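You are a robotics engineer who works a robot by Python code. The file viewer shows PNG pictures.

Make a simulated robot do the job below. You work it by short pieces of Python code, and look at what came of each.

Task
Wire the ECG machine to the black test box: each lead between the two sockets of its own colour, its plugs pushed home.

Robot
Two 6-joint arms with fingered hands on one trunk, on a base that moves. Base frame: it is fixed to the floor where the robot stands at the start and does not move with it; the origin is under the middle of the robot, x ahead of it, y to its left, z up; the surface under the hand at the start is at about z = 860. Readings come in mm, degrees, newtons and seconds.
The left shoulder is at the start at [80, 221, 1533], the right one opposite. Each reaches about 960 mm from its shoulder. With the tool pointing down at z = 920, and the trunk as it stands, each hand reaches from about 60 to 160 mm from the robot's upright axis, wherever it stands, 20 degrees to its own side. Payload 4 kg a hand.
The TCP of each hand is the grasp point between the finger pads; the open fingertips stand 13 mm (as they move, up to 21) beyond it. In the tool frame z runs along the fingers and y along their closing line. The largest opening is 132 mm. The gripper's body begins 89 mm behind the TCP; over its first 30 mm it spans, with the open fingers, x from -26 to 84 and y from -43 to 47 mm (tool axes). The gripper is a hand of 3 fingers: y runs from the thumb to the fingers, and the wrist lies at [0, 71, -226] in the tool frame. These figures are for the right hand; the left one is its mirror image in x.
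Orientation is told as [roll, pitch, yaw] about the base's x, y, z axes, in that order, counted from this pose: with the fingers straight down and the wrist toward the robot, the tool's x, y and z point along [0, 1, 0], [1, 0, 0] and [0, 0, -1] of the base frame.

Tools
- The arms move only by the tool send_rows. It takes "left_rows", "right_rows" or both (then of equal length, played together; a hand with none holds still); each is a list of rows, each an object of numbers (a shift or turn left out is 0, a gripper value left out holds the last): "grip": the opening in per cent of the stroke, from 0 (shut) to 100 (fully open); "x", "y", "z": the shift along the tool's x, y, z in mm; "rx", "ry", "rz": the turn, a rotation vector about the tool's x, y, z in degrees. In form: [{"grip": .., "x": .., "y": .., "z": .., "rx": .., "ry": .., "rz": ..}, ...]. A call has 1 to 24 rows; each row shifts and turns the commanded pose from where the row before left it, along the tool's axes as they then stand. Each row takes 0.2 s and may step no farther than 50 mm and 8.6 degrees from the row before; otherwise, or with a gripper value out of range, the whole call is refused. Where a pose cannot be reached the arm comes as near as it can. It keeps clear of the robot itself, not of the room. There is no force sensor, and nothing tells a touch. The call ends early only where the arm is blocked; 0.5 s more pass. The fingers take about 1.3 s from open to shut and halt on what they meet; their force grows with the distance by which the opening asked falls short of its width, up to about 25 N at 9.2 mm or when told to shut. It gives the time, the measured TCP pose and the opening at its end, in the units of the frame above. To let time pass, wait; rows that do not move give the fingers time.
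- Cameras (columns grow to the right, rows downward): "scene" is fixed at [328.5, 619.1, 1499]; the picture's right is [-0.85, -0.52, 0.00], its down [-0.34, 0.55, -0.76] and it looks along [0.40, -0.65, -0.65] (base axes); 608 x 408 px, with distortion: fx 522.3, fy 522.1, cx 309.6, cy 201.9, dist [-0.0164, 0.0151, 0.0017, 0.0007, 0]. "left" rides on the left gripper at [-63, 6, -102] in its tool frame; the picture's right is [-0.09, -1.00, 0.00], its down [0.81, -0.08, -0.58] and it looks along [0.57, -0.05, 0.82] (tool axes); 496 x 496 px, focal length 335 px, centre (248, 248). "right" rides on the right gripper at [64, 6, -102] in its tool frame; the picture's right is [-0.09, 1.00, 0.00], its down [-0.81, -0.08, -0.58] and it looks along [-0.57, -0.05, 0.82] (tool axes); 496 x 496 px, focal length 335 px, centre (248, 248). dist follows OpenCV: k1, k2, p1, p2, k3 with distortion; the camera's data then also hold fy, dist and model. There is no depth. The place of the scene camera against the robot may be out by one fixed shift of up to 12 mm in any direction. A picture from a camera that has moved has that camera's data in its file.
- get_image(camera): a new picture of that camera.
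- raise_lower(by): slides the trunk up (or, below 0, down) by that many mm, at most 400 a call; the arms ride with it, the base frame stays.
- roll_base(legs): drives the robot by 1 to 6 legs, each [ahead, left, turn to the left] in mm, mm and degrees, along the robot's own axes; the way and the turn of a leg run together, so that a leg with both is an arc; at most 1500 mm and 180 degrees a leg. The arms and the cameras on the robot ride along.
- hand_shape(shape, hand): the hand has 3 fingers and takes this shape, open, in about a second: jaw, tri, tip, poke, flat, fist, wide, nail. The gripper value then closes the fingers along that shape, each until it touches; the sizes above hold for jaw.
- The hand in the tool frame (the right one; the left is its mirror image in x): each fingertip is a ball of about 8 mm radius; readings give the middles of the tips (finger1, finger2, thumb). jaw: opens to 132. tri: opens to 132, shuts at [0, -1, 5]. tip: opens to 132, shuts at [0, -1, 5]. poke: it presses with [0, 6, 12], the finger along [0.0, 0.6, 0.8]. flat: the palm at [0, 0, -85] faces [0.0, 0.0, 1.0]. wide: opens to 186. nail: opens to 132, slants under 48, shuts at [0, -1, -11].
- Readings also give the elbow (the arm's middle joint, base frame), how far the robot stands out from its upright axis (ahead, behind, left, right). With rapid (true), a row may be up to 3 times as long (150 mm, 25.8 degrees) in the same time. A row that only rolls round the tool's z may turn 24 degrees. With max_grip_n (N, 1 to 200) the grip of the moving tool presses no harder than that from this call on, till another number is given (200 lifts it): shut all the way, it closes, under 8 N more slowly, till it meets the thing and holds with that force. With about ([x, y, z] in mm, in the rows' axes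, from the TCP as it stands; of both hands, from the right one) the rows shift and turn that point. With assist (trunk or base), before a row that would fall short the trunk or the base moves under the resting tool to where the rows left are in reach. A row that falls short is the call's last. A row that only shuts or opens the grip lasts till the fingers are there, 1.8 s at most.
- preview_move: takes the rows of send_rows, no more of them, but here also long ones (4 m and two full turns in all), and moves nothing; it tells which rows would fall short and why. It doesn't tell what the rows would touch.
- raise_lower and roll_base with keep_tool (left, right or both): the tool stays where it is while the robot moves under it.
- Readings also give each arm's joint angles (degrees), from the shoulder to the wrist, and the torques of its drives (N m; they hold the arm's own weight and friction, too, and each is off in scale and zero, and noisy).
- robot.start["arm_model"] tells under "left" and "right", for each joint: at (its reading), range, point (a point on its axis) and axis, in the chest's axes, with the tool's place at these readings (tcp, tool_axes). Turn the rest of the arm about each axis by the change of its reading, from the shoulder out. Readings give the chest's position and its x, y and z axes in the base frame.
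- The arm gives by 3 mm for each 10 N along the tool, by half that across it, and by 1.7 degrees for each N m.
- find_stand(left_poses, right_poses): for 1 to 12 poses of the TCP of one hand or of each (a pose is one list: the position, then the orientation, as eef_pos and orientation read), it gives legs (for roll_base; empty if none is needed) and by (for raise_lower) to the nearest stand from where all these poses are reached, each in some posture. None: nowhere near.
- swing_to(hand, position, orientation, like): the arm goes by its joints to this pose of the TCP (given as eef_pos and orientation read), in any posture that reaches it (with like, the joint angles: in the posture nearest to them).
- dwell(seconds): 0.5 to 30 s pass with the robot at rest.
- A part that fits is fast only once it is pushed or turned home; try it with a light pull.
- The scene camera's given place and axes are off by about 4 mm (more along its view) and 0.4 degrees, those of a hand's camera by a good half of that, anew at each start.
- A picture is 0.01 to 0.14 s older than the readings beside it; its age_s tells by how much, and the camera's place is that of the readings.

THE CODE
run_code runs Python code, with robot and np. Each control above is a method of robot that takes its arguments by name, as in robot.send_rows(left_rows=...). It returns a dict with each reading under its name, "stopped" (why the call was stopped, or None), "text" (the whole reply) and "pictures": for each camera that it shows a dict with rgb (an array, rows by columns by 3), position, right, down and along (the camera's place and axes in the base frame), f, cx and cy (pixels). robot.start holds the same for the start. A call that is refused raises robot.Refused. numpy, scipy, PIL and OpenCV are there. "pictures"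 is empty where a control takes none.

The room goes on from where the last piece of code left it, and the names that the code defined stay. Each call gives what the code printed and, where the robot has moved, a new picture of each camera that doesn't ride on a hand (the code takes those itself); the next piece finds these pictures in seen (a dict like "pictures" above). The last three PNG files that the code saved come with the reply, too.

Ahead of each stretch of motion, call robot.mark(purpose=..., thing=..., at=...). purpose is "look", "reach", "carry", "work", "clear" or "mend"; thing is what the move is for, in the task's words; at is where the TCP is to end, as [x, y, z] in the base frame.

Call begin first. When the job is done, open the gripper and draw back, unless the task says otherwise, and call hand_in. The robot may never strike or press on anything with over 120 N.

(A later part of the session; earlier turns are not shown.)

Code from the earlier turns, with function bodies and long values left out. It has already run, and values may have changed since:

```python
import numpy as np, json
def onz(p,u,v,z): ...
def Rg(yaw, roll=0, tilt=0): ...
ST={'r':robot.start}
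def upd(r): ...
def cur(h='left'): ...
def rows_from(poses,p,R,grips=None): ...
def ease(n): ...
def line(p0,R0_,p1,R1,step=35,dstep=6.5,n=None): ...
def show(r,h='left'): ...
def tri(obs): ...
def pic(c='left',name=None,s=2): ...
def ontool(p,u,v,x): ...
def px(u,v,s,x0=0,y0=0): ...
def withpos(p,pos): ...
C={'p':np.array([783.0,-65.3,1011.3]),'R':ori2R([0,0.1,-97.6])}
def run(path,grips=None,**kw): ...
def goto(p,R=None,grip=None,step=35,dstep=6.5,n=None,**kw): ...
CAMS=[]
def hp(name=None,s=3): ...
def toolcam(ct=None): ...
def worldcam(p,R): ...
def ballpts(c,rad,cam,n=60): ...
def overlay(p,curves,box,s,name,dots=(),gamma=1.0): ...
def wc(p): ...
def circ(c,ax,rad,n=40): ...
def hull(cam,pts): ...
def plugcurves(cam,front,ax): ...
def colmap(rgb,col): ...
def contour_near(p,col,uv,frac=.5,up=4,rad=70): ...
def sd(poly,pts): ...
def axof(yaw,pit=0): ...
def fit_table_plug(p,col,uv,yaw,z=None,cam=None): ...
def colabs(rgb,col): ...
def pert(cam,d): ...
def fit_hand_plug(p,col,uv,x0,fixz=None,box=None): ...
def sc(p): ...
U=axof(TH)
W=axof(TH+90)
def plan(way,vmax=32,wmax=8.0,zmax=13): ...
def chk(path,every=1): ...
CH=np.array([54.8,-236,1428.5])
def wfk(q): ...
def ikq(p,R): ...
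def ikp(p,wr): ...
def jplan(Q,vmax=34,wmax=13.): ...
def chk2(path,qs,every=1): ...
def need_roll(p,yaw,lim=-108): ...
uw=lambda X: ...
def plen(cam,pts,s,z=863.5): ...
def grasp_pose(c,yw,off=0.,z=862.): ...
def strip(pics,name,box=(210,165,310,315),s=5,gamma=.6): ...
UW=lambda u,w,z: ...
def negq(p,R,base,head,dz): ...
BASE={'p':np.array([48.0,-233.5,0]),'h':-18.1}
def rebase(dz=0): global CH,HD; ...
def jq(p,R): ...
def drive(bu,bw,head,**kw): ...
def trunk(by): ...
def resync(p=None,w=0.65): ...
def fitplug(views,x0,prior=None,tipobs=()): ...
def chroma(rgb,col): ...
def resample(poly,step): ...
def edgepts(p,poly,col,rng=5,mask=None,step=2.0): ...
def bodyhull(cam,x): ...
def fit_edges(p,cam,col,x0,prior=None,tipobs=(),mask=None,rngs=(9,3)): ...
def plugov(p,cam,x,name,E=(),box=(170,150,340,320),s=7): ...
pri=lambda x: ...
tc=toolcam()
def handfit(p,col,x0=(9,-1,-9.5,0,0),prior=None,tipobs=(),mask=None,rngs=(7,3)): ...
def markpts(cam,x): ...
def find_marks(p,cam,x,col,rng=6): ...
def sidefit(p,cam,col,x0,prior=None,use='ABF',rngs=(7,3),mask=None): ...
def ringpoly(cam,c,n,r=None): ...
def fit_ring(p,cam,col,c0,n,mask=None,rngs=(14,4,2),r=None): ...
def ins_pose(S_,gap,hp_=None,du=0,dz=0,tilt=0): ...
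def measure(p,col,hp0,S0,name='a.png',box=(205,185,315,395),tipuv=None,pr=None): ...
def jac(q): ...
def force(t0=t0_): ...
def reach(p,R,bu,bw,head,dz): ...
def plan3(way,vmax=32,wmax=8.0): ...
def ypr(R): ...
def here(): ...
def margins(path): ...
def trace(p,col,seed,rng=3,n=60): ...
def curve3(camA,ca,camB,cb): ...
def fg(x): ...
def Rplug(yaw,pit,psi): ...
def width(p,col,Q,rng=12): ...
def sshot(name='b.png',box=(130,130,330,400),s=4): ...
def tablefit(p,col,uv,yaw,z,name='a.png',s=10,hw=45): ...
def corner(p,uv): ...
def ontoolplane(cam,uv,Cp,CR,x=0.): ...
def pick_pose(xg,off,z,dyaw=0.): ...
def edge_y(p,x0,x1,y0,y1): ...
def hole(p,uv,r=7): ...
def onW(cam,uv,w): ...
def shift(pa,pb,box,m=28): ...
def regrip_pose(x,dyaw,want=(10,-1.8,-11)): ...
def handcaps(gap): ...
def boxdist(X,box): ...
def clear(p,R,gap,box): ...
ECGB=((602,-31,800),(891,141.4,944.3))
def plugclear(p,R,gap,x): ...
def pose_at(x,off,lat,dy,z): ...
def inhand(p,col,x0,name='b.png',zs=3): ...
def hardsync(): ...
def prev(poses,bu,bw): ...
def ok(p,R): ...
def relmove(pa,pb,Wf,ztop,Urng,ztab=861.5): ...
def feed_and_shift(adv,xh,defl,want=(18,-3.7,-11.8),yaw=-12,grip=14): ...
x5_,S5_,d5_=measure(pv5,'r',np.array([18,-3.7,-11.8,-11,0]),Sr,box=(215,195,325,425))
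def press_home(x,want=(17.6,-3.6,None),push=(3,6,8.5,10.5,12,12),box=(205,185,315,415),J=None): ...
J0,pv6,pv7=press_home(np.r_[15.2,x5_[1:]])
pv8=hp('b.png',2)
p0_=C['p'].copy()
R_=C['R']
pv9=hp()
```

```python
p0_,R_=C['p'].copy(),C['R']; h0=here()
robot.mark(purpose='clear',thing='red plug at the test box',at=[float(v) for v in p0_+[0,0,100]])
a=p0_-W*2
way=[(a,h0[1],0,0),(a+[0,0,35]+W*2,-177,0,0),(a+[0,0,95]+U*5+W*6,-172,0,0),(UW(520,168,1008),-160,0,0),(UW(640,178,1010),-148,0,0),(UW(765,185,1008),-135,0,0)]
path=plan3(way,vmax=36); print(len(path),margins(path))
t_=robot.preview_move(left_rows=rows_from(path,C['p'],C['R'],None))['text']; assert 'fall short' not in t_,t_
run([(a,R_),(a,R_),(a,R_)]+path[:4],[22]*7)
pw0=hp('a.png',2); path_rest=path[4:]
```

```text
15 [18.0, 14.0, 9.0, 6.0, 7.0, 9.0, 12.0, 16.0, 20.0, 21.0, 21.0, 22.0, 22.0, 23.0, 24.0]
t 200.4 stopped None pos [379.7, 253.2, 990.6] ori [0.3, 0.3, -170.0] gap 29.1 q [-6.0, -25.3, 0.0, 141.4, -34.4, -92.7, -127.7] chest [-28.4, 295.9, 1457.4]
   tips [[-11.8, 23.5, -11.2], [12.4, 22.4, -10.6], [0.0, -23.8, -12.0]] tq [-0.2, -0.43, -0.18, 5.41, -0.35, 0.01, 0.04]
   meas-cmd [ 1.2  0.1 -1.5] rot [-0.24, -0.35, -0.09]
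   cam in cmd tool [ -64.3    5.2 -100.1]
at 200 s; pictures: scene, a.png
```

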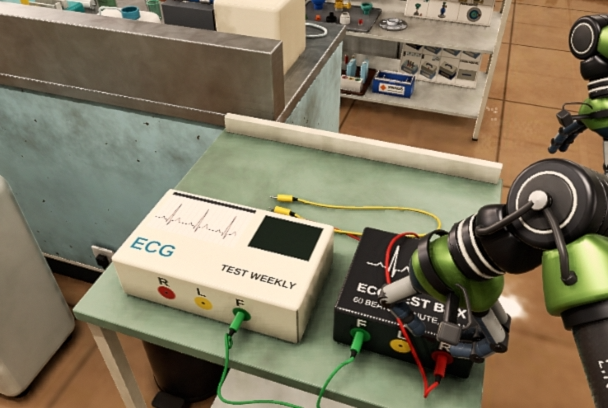

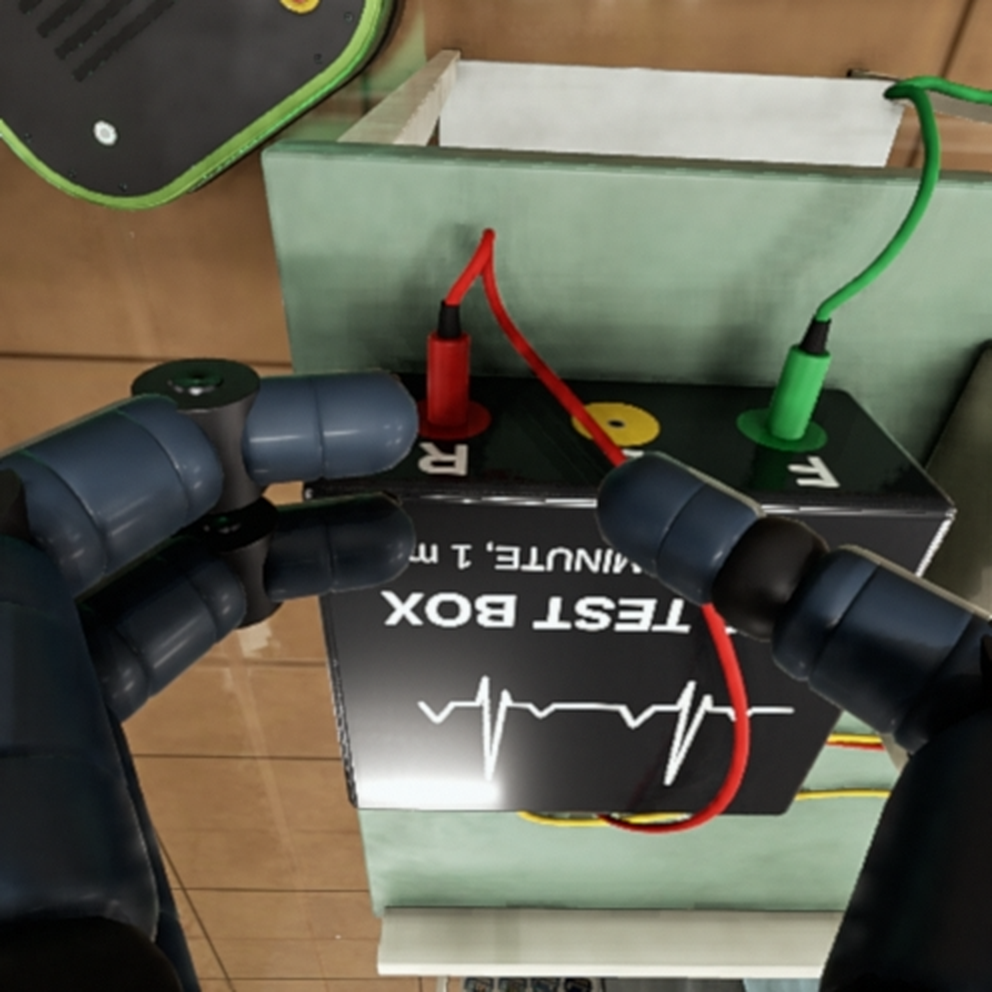

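```python
robot.mark(purpose='reach',thing='second plug of the red lead',at=[float(v) for v in UW(820,-60,870)])
run(path_rest,[22]*len(path_rest))
sw0=sshot('c.png',(300,190,520,408),5)
r=drive(42,32,BASE['h'])
pw1=hp('a.png',2); print(uw(C['p']),uw(BASE['p']))
```

```text
t 204.0 stopped None pos [704.2, 353.3, 1010.6] ori [0.7, 0.1, -135.1] gap 29.1 q [34.0, 18.3, 0.0, 99.2, -31.9, -91.4, -132.0] chest [-26.4, 296.2, 1458.6]
   tips [[-11.8, 23.5, -11.2], [12.4, 22.4, -10.6], [0.0, -23.8, -12.0]] tq [0.32, 17.46, -0.31, 5.09, -0.19, -0.07, -0.09]
   meas-cmd [0.1 1.6 2.6] rot [-0.42, -0.57, -0.1]
t 206.8 stopped None pos [771.4, 89.4, 1009.7] ori [0.5, 0.0, -135.4] gap 29.1 q [34.0, 18.4, 0.0, 99.0, -32.0, -91.6, -132.1] chest [39.8, 37.2, 1457.2]
   tips [[-11.8, 23.5, -11.2], [12.4, 22.4, -10.6], [0.0, -23.8, -12.0]] tq [-0.08, 18.35, -0.54, 4.25, -0.25, 0.19, 0.03]
   base [37.4, 40.2, -45.3] (45.5, 30.8)
rebase [[ 3.9 -1.7  0. ]
 [-0.6  0.1  1. ]
 [-1.7  0.8  1.8]
 [-1.7  0.8  1.8]] -0.18710273666292954
   cam in cmd tool [ -65.     6.4 -103.8]
(771.3, -85.0) (42.0, 33.3)
at 207 s; pictures: scene, c.png, a.png
```

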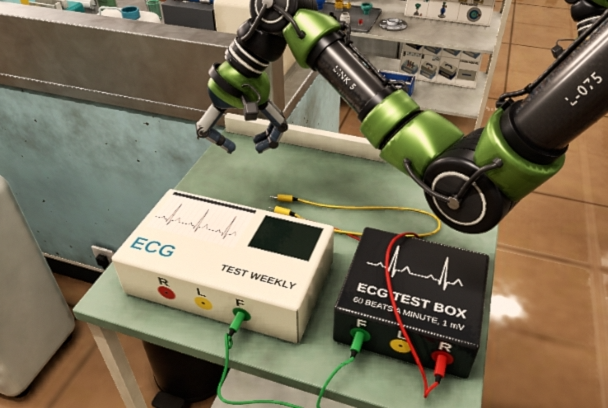

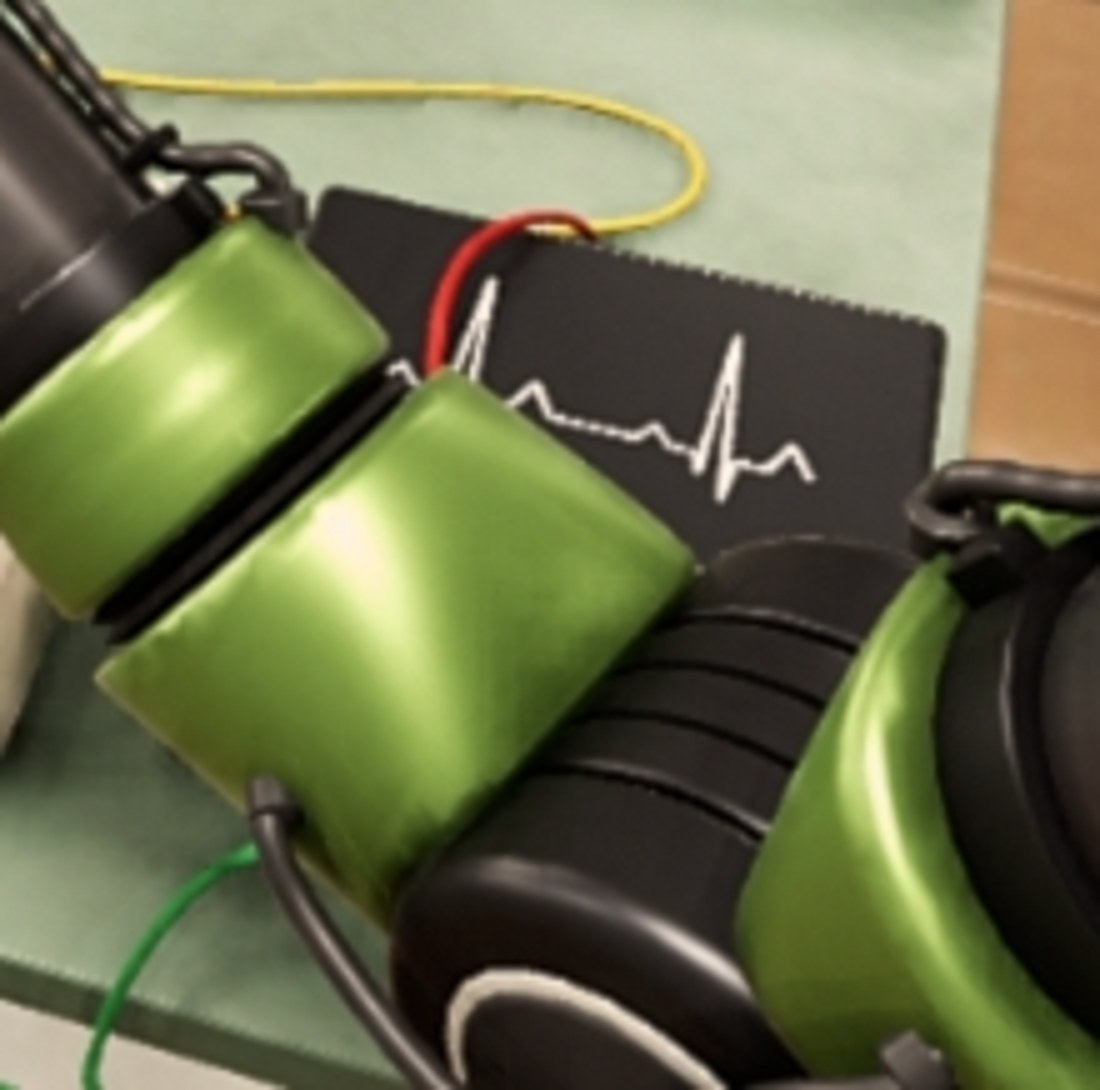

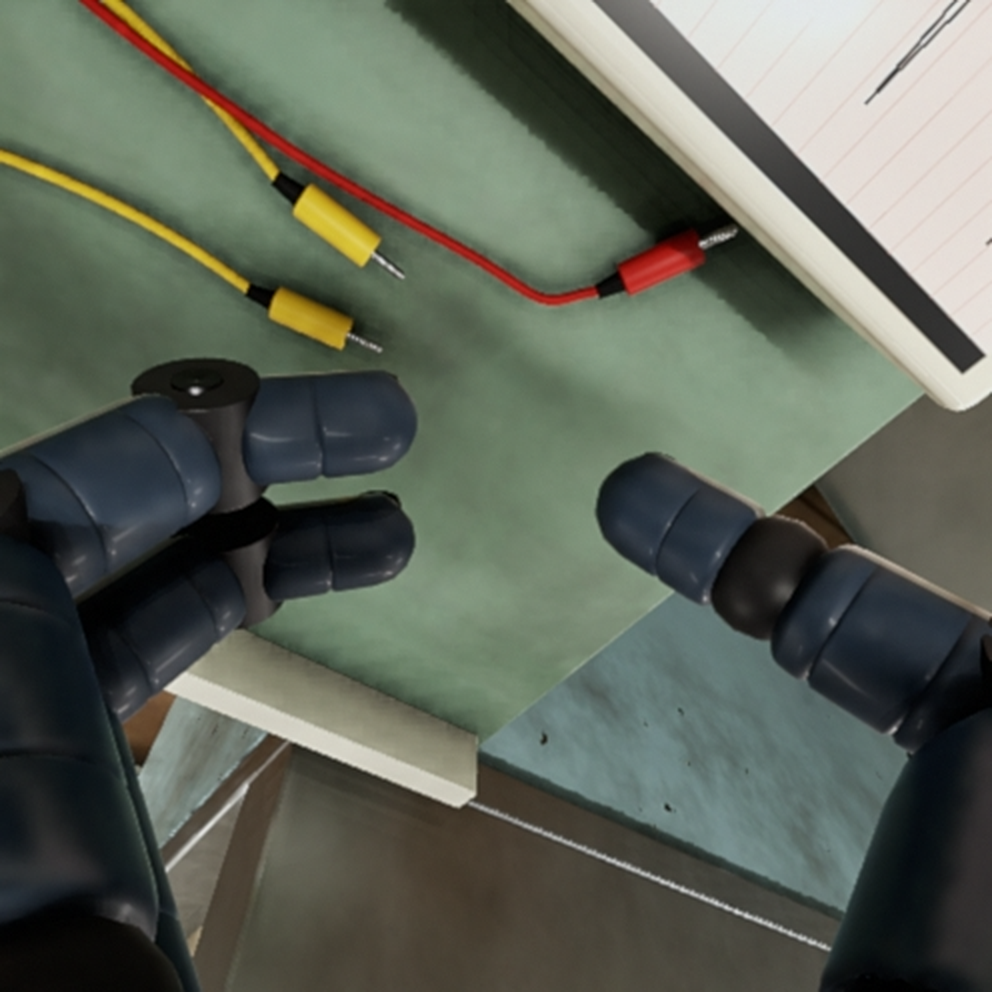

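```python
ww1=wc(pw1); ZT=867.5-2.0
xr2=tablefit(pw1,'r',(331,131),76,ZT,'b.png')
xy2=tablefit(pw1,'y',(168,112),15,ZT,None); xy1=tablefit(pw1,'y',(155,159),22,ZT,None)
print('kink',uw(onz(ww1,273,150,ZT-4)),'cable',[uw(onz(ww1,x/2,y/2,ZT-4)) for x,y in [(450,243),(330,177),(200,88)]])
print('wall',[uw(onz(ww1,x/2,y/2,942)) for x,y in [(510,2),(740,225),(935,400)]],'wall base',uw(onz(ww1,370,116,ZT)))
def opencaps():
    caps=[]
    for x in (-12,12):
        caps+=[(np.array([x,74,5.]),np.array([x,72,-45.]),11),(np.array([x,72,-45.]),np.array([x,22,-95.]),12.5)]
    return caps+[(np.array([0,-75,4.]),np.array([0,-74,-20.]),10),(np.array([0,-74,-20.]),np.array([0,-72,-45.]),13),(np.array([0,-72,-45.]),np.array([0,-24,-95.]),13)]
def clear_open(p,R,box):
    t=np.linspace(0,1,12)[:,None]; return min((boxdist(p+(a*(1-t)+b*t)@R.T,box)-r).min() for a,b,r in opencaps())
def thumb_at(u,w,z,yaw,roll=-7):
    R=Rg(yaw,roll); return (UW(u,w,z)-R@np.array([0,-75,4.]),yaw,roll,0)
sw=[thumb_at(804,-51,871,-150),thumb_at(820,-53,871,-148),thumb_at(834,-68,871,-140),thumb_at(841,-90,871,-130),thumb_at(838,-112,871,-122),thumb_at(831,-126,871,-118)]
for s_ in sw:
    R=Rg(s_[1],s_[2]); print(uw(s_[0]),round(s_[0][2],1),round(clear_open(s_[0],R,ECGB),1),jq(s_[0],R)[1].round(),'fingers',uw(s_[0]+R@[0,74,5]),round((s_[0]+R@[0,74,5])[2]))
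```

```text
plug (821.2, -56.0) [812.8 129.5 865.5  76.2   0.1] 0.11 54
plug (723.2, -114.4) [730.5  50.6 865.5  10.4  -0. ] 0.12 60
plug (731.7, -149.3) [746.5  18.5 865.5  24.2   0.1] 0.28 55
kink (798.7, -91.8) cable [(758.2, -96.5), (713.5, -103.3), (668.1, -105.3)]
wall [(732.6, -31.1), (802.1, -31.8), (880.7, -30.2)] wall base (836.0, -31.7)
(733.3, -72.7) 884.1 6.1 32.0 fingers (662.5, -94.4) 888
(750.1, -77.1) 884.1 8.0 34.0 fingers (680.1, -101.3) 888
(768.1, -101.6) 884.1 22.6 39.0 fingers (702.2, -135.3) 888
(782.0, -134.6) 884.1 44.2 35.0 fingers (722.9, -179.2) 888
(785.8, -164.3) 884.1 65.9 32.0 fingers (733.4, -216.8) 888
(782.5, -181.9) 884.1 79.7 30.0 fingers (734.0, -237.8) 888
at 207 s; pictures: b.png
```

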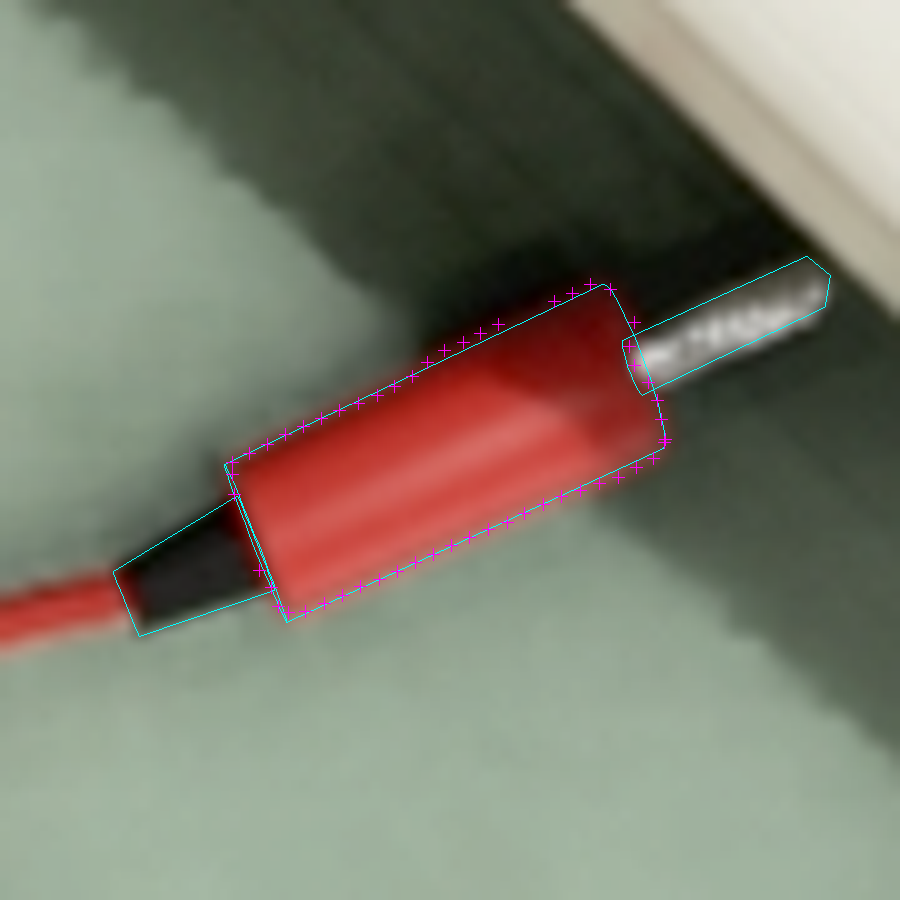

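```python
sw=[thumb_at(803,-50,871,-150),thumb_at(821,-52.5,871,-148),thumb_at(837,-66,871,-140),thumb_at(845,-90,871,-130),thumb_at(842,-113,871,-122),thumb_at(834,-128,871,-118)]
s0=sw[0]
desc=plan3([here(),(s0[0]+[0,0,85]-W*8,-147,-6,0),(s0[0]+[0,0,35]-W*2,-150,-7,0),s0],vmax=22)
swp=plan3(sw,vmax=15,wmax=5)
print([round(clear_open(p,R,ECGB),1) for p,R in desc+swp],margins(desc+swp))
t_=robot.preview_move(left_rows=rows_from(desc+swp,C['p'],C['R'],None))['text']; assert 'fall short' not in t_,t_
robot.mark(purpose='mend',thing='second red plug: turn it away from the ECG wall, where it had fallen',at=[float(v) for v in sw[-1][0]])
run(desc,[100]*len(desc))
pw2=hp('b.png',2)
print(ST['r']['left_fingertips'])
```

```text
[np.float64(47.0), np.float64(37.8), np.float64(25.3), np.float64(15.1), np.float64(13.0), np.float64(8.0), np.float64(6.3), np.float64(5.4), np.float64(5.1), np.float64(6.1), np.float64(7.4), np.float64(11.6), np.float64(18.9), np.float64(27.1), np.float64(36.3), np.float64(46.2), np.float64(56.7), np.float64(67.8), np.float64(77.0), np.float64(81.7)] [24.0, 25.0, 26.0, 28.0, 30.0, 29.0, 30.0, 31.0, 32.0, 32.0, 33.0, 38.0, 39.0, 38.0, 37.0, 35.0, 34.0, 32.0, 31.0, 30.0]
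t 209.1 stopped None pos [729.7, 92.1, 884.1] ori [0.3, -7.0, -150.4] gap 131.6 q [37.3, 9.7, 0.0, 90.8, -20.1, -74.0, -141.0] chest [39.8, 36.7, 1457.2]
   tips [[-11.5, 73.8, 4.5], [11.6, 73.9, 6.2], [0.0, -74.6, 4.1]] tq [-0.47, 15.2, -0.65, 4.46, -0.16, 0.08, -0.05]
   meas-cmd [-0.  -2.1 -0. ] rot [-0.26, -0.15, -0.36]
   cam in cmd tool [ -64.     7.5 -102.2]
[[-11.5, 73.8, 4.5], [11.6, 73.9, 6.2], [0.0, -74.6, 4.1]]
at 209 s; pictures: scene, b.png
```

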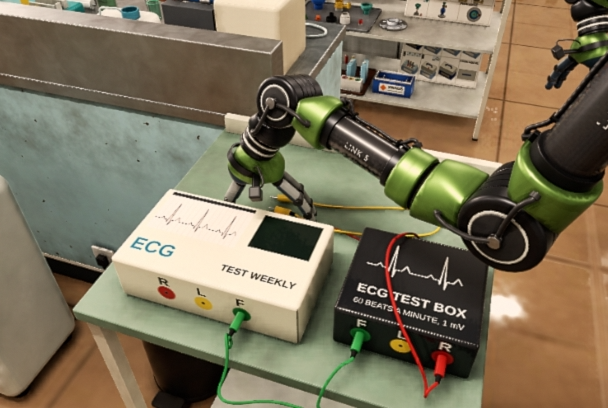

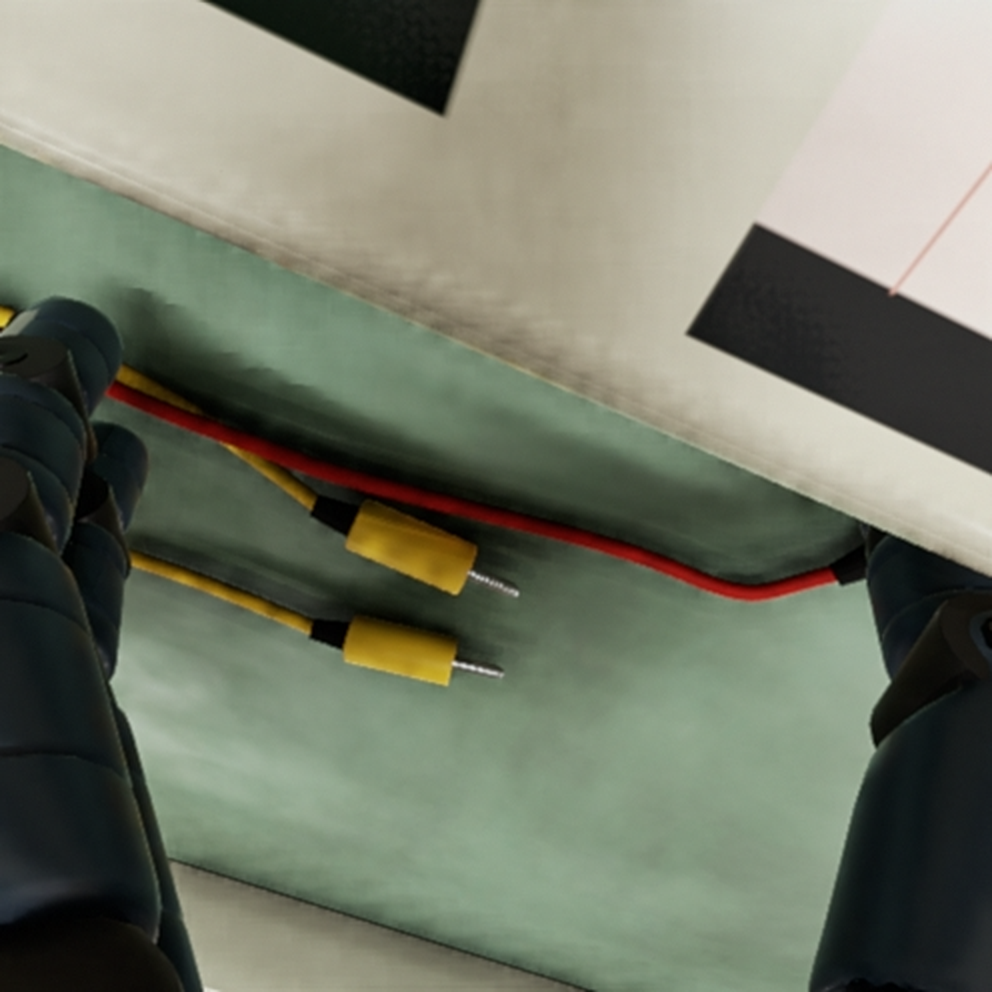

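```python
run(swp,[100]*len(swp))
pw3=hp('b.png',2); sw3=sshot('a.png',(130,90,380,300),4)
```

```text
t 211.7 stopped None pos [807.6, -4.9, 885.4] ori [0.2, -6.9, -118.3] gap 131.6 q [27.1, 29.8, 0.0, 61.6, -32.6, -85.4, -98.9] chest [40.6, 35.5, 1458.0]
   tips [[-11.5, 73.8, 4.5], [11.6, 73.9, 6.2], [0.0, -74.6, 4.1]] tq [-0.02, 23.33, -0.54, 4.03, -0.23, -0.16, -0.11]
   meas-cmd [ 0.8 -1.8  1.3] rot [-0.01, -0.22, -0.28]
   cam in cmd tool [ -63.3    6.4 -102.5]
at 212 s; pictures: scene, b.png, a.png
```

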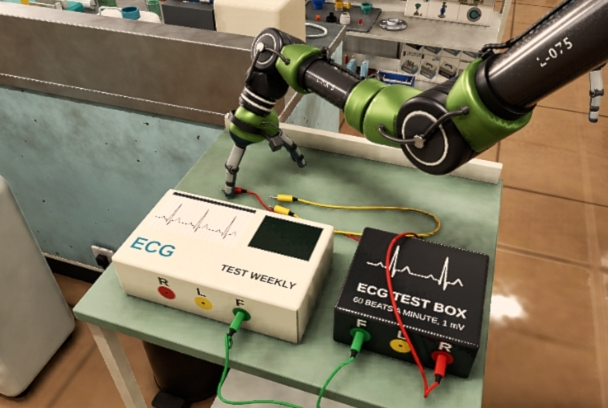

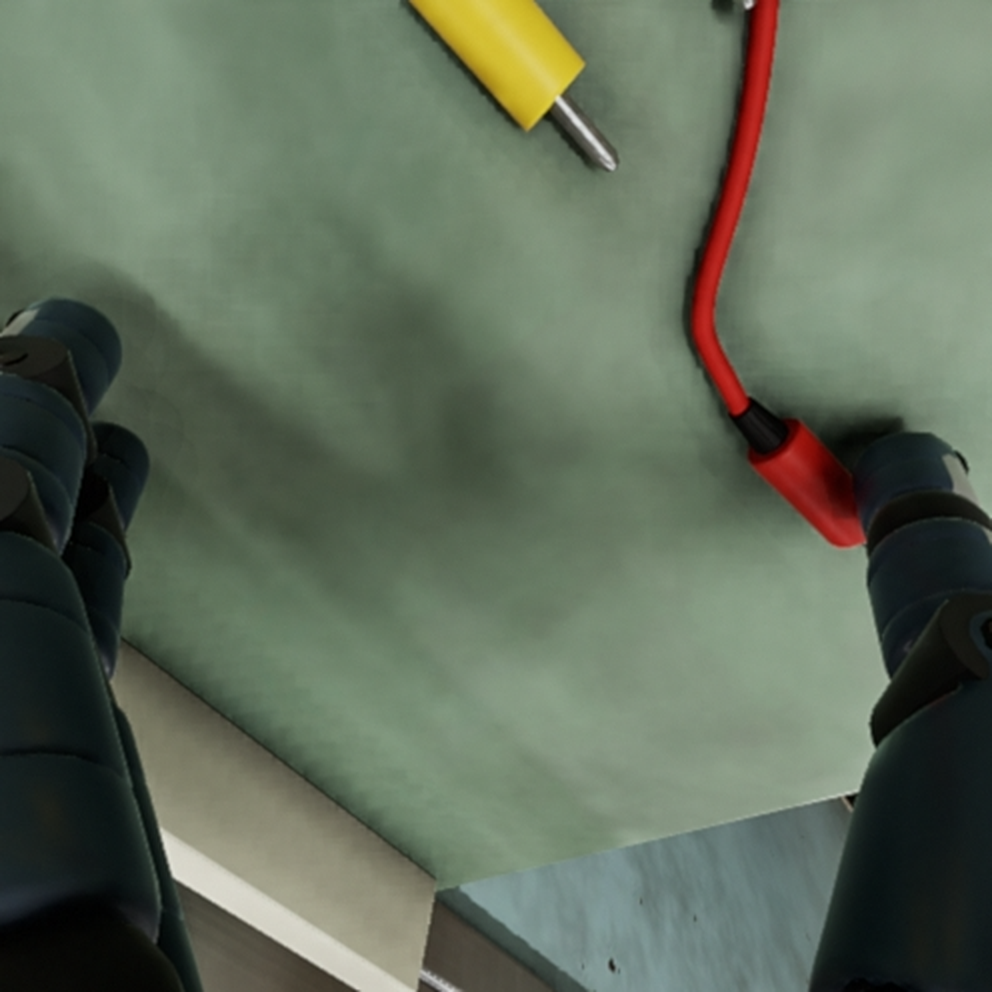

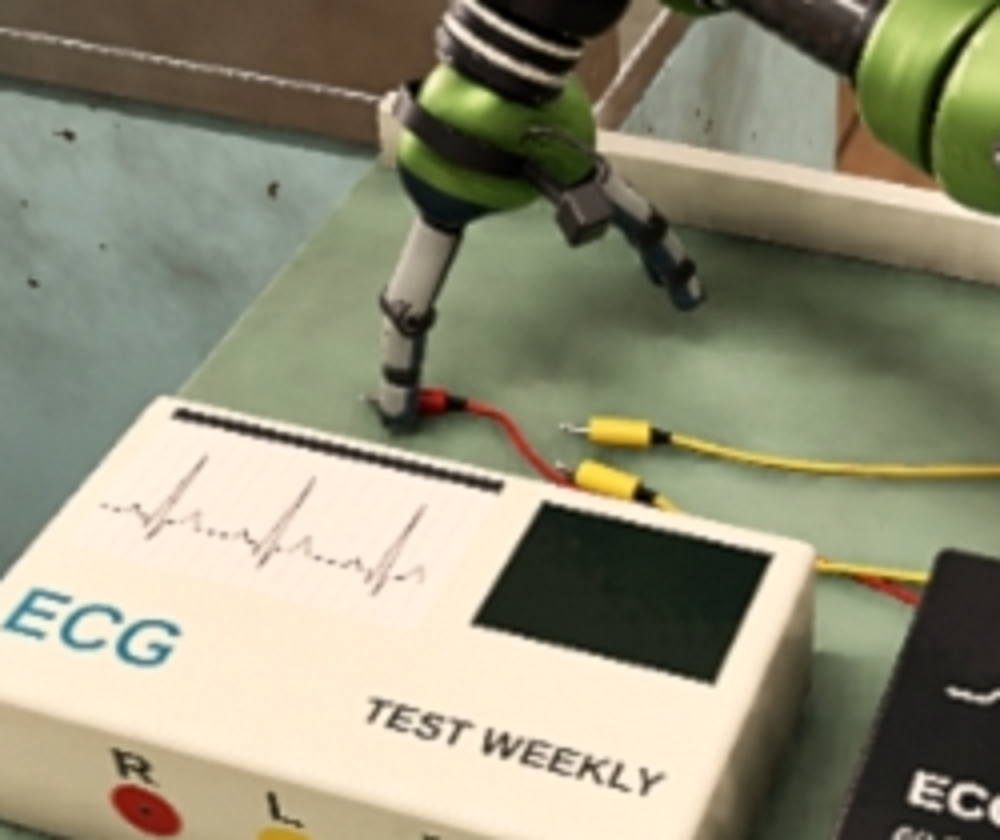

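```python
ww3=wc(pw3); A_=onz(ww3,371,204,866.5); B_=onz(ww3,425,267,866.5); yw_=np.degrees(np.arctan2(*(B_-A_)[1::-1])); c_=A_+axof(yw_)*24; print(uw(c_),yw_)
hy=yw_-90+3; hov=c_-axof(yw_)*6+W*3; hov[2]=880
h0=here()
way=[h0,(h0[0]+[0,0,18]+U*3+W*3,h0[1]+1,-6,0),((h0[0]+hov)/2+[0,0,26],(h0[1]+hy)/2,-3,0),(hov+[0,0,8],hy,0,0),(hov,hy,0,0)]
path=plan3(way,vmax=16,wmax=6); print(len(path),margins(path),jq(hov-[0,0,28],Rg(hy)))
robot.mark(purpose='reach',thing='second red plug',at=[float(v) for v in (*hov[:2],853)])
run(path,[100,100]+[16]*(len(path)-2))
pw4=hp('a.png',2)
```

```text
(831.6, -142.5) 22.19736197538629
13 [29.0, 27.0, 25.0, 22.0, 20.0, 18.0, 16.0, 14.0, 13.0, 13.0, 7.0, -99.0, -99.0] (array([nan, nan, nan, nan, nan, nan, nan]), -99)
t 214.7 stopped None pos [838.4, 45.5, 882.0] ori [0.2, -0.6, -64.7] gap 22.4 q [31.6, 51.1, 0.0, 21.1, -29.9, -98.0, -48.1] chest [41.1, 35.7, 1458.0]
   tips [[-12.4, 18.9, -11.2], [11.9, 17.7, -10.3], [0.7, -20.3, -11.7]] tq [0.13, 28.32, 0.17, 4.02, -0.2, -0.35, 0.02]
   meas-cmd [ 2.3 -2.6  2. ] rot [-0.46, -0.44, 0.1]
   cam in cmd tool [ -64.4    6.7 -102.8]
at 215 s; pictures: scene, a.png
```

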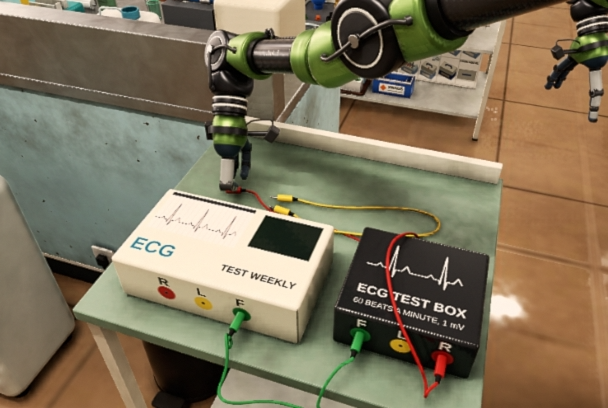

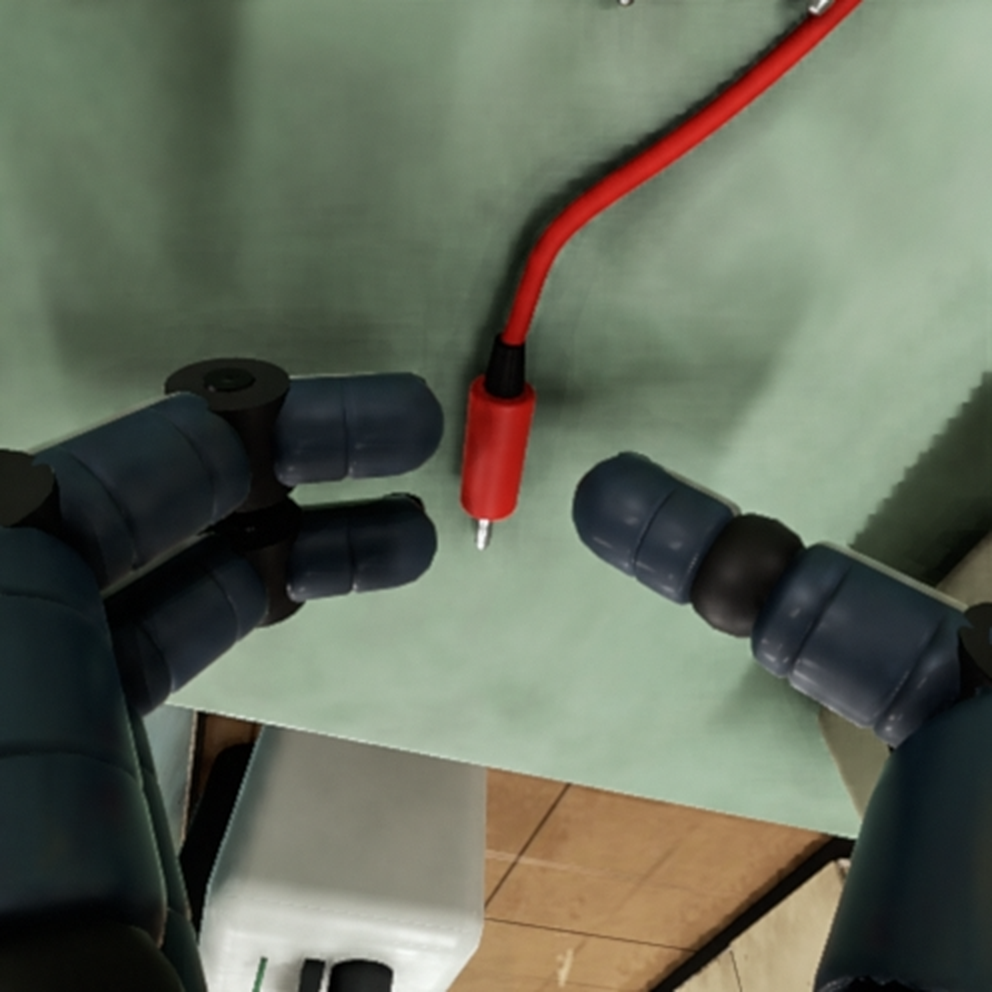

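```python
xr2=tablefit(pw4,'r',(249,225),22,866.2,'b.png',s=7,hw=65)
for dy in (0,-6,-10,-14,-18):
    p,R=pose_at(xr2,7,-1,dy,851.5); t_=robot.preview_move(left_rows=rows_from([(p+[0,0,22],R),(p,R)],C['p'],C['R'],None))['text']
    print(dy,jq(p,R),t_[:150].replace('\n',' '),plugclear(p+[0,0,4],R,21,xr2))
```

```text
plug (832.1, -139.9) [842.3  50.1 866.2  24.4  -8.4] 0.12 88
0 (array([nan, nan, nan, nan, nan, nan, nan]), -99) left hand would fall short: row 1, 2 (row 1: the arm is stretched; short by 8.0 mm and 1.0 degrees; the last pose is in reach with the trunk moved by  (np.float64(5.6), np.float64(5.0), np.float64(3.5))
-6 (array([nan, nan, nan, nan, nan, nan, nan]), -99) left hand would fall short: row 2 (row 2: the arm is stretched; short by 18.0 mm and 0.0 degrees; the last pose is in reach with the trunk moved by -5 (np.float64(4.2), np.float64(5.4), np.float64(4.2))
-10 (array([nan, nan, nan, nan, nan, nan, nan]), -99) left hand would fall short: row 2 (row 2: the arm is stretched; short by 10.0 mm and 0.0 degrees; the last pose is in reach with the trunk moved by -5 (np.float64(3.3), np.float64(5.6), np.float64(4.5))
-14 (array([nan, nan, nan, nan, nan, nan, nan]), -99) every row is in reach left fingertips at the last pose, as now bent (base frame): [[828.0, 25.0, 865.0], [852.0, 31.0, 865.0], [833.0, 66.0, 866.0]] (np.float64(2.4), np.float64(5.6), np.float64(4.7))
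-18 (array([nan, nan, nan, nan, nan, nan, nan]), -99) every row is in reach left fingertips at the last pose, as now bent (base frame): [[827.0, 26.0, 865.0], [850.0, 30.0, 865.0], [834.0, 67.0, 866.0]] (np.float64(0.8), np.float64(5.6), np.float64(4.8))
at 215 s; pictures: scene, b.png
```

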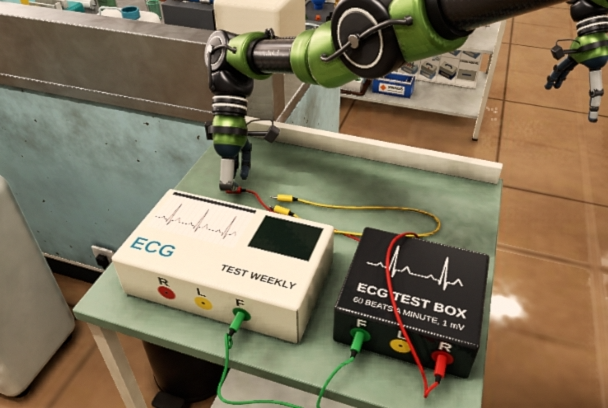

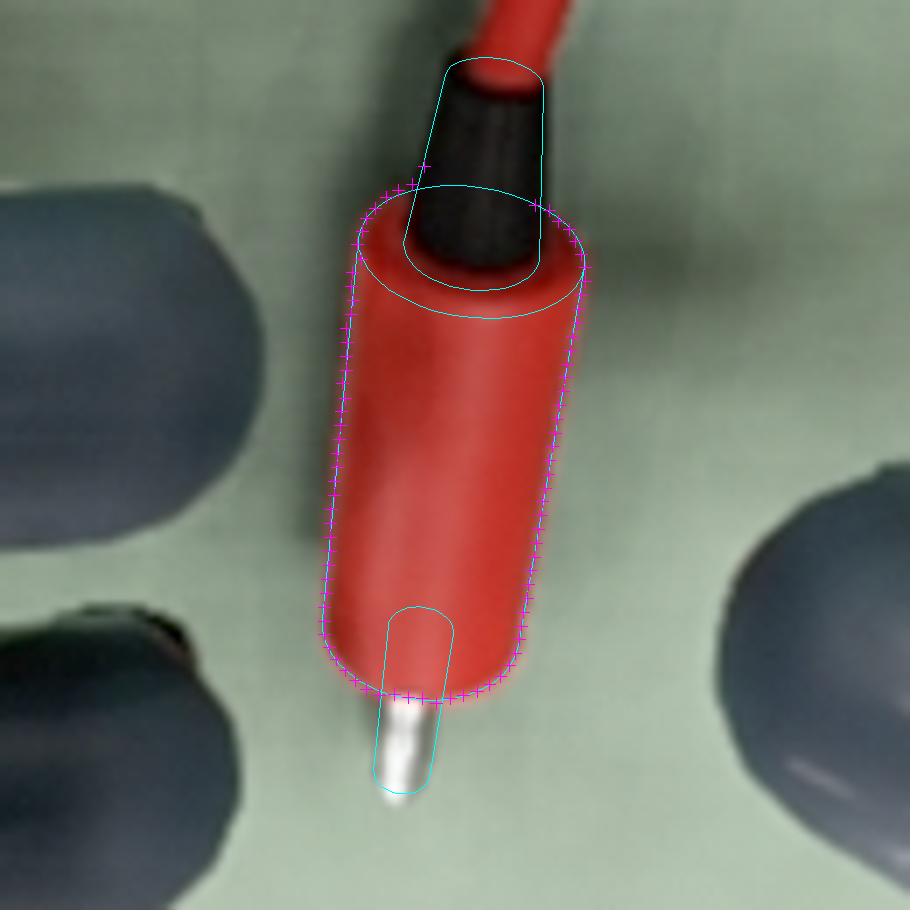

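```python
r=upd(robot.raise_lower(by=-22)); show(r); C['p']=C['p']-[0,0,22]; CH[2]-=22
pw5=hp()
xh=inhand(pw5,'r',[7,1.5,-5,-1,0],None,.7)
X=C['p']+C['R']@xh[:3]; yawp=np.degrees(np.arctan2(*(C['R']@axof(xh[3]))[1::-1])); print(uw(X),X[2],yawp)
gp,gR=pose_at(np.r_[X,yawp,0],7,-1,-7,851.5)
t_=robot.preview_move(left_rows=rows_from([(gp,gR)],C['p'],C['R'],None))['text']; print(t_[:100],gp-C['p']); assert 'fall short' not in t_
goto(gp,gR,16,n=2)
run([(gp,gR)],[0],max_grip_n=5)
pw6=hp('a.png',2)
HP=inhand(pw6,'r',[7.5,-2,-8,-6,0])
```

```text
t 215.8 stopped None pos [837.2, 47.3, 860.0] ori [0.1, -0.5, -64.7] gap 22.4 q [31.6, 51.6, 0.0, 20.1, -29.9, -97.6, -48.0] chest [41.4, 36.0, 1435.6]
   tips [[-12.4, 18.9, -11.2], [11.9, 17.7, -10.3], [0.7, -20.3, -11.7]] tq [-0.09, 28.02, -0.4, 4.86, -0.29, -0.32, 0.02]
   cam in cmd tool [ -65.2    4.4 -102.3]
in hand [ 6.1  1.3 -8.9  0.7  4.6] [ 0. -0.]
(831.9, -140.4) 866.9244929196014 24.45746120387791
every row is in reach
left fingertips at the last pose, as now bent (base frame): [[828.0, 24.0, 865 [-0.3 -1.6 -6.5]
t 216.7 stopped None pos [835.2, 47.3, 857.3] ori [0.1, -0.2, -72.6] gap 22.1 q [30.9, 47.9, 0.0, 26.6, -33.3, -96.7, -55.4] chest [39.3, 36.3, 1435.3]
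   tips [[-12.4, 18.9, -11.2], [11.9, 17.7, -10.3], [-0.2, -17.8, -12.4]] tq [-0.6, 22.75, -0.31, 2.9, 0.38, 0.12, -0.04]
   meas-cmd [-0.6  0.8  5.8] rot [-0.16, -0.16, -0.06]
t 217.8 stopped None pos [835.5, 46.0, 857.6] ori [0.1, -0.2, -72.6] gap 9.1 q [30.9, 47.9, 0.0, 26.6, -33.3, -96.6, -55.5] chest [39.7, 36.3, 1435.2]
   tips [[-12.1, 10.7, -10.5], [11.8, 11.3, -10.7], [0.1, -14.2, -12.7]] tq [-1.33, 22.17, -0.67, 3.54, 0.58, 0.12, -0.08]
   meas-cmd [-0.3 -0.5  6.1] rot [-0.16, -0.16, -0.06]
   cam in cmd tool [ -65.2    4.1 -106.6]
in hand [ 8.9 -1.9 -9.9 -6.3  3.6] [-0.  0.]
at 218 s; pictures: scene, a.png, b.png
```

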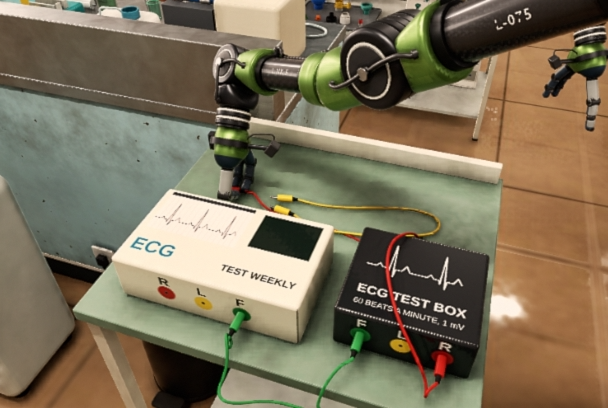

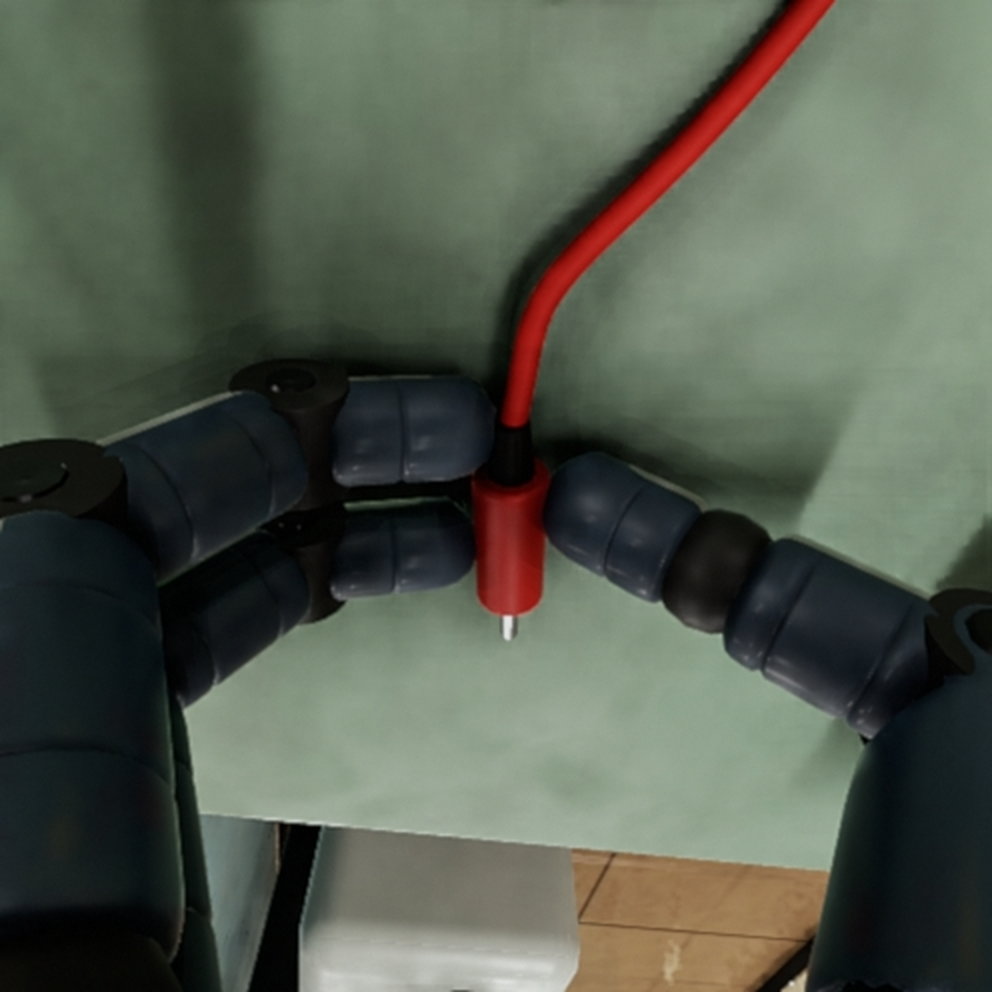

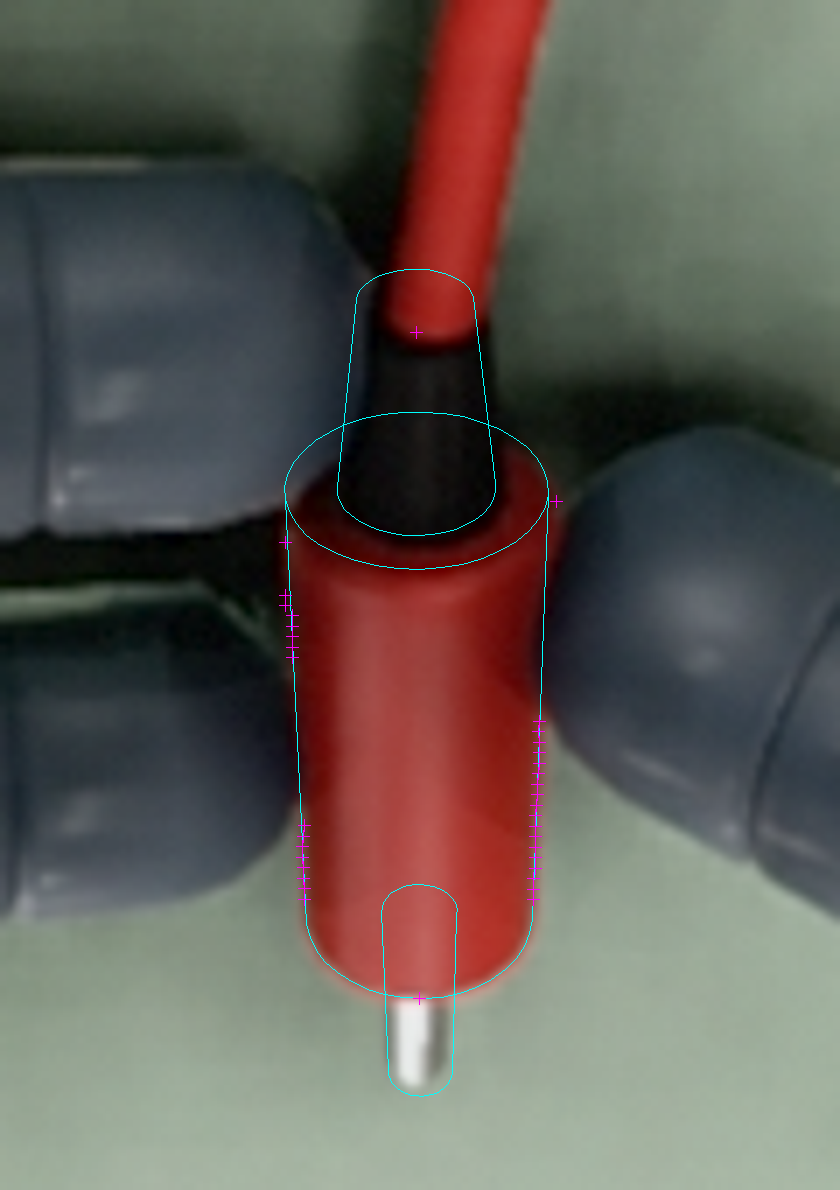

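```python
h0=here(); z0=h0[0]
robot.mark(purpose='carry',thing='second red plug to the ECG red socket',at=[float(v) for v in UW(806,190,893)])
way=[(z0+[0,0,24]-U*1,h0[1]-2,0,0),(UW(820,-136,940),-92,0,0),(UW(818,-132,1020),-125,0,0),(UW(820,-128,1095),-160,0,0)]
path=[(z0+[0,0,8],C['R']),(z0+[0,0,16],C['R']),(way[0][0],Rg(way[0][1]))]+plan3(way,vmax=30,wmax=8.2); print(len(path),margins(path))
t_=robot.preview_move(left_rows=rows_from(path,C['p'],C['R'],None))['text']; assert 'fall short' not in t_,t_
for bw in (330,360,390): print(bw,[round(reach(p,Rg(y,0,t),42,bw,-45.5,-97)[1]) for p,y,t in [(UW(806,195,893),-173,0),(UW(806,195,893),-173,8),(UW(806,180,890),-179,0),(UW(806,180,890),-179,-6),(UW(806,180,890),-179,6)]])
run(path)
pw7=hp('a.png',2); sw7=sshot('c.png',(130,20,520,400),3)
x_,res,E,mk=sidefit(pw7,tc,'r',[8.5,-2,-10.5,-6,8],use='AF',prior=lambda x:np.array([(x[2]+10.5)/2,(x[4]-7)/8]),rngs=(5,3,2)); print(x_); plugov(pw7,tc,x_,'b.png',E,box=(195,165,315,335))
```

```text
16 [0.0, 6.0, 13.0, 13.0, 11.0, 10.0, 11.0, 13.0, 15.0, 17.0, 19.0, 20.0, 21.0, 22.0, 19.0, 16.0]
330 [8, 6, 3, 4, 1]
360 [12, 10, 6, 8, 5]
390 [15, 14, 10, 11, 8]
t 221.4 stopped None pos [825.4, 61.4, 1097.0] ori [0.3, 0.2, -159.9] gap 8.6 q [34.5, 31.1, 0.0, 98.9, -19.3, -93.5, -156.4] chest [40.1, 37.0, 1434.9]
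   tips [[-12.1, 10.7, -10.5], [11.8, 11.3, -10.7], [0.7, -13.1, -12.3]] tq [0.76, 22.21, -0.57, 5.16, -0.12, 0.03, -0.02]
   meas-cmd [-2.4  2.4  2. ] rot [-0.21, -0.29, 0.1]
   cam in cmd tool [ -67.4    9.5 -105.3]
[  8.3  -1.8 -10.5  -7.    6.6]
at 221 s; pictures: scene, a.png, c.png, b.png
```

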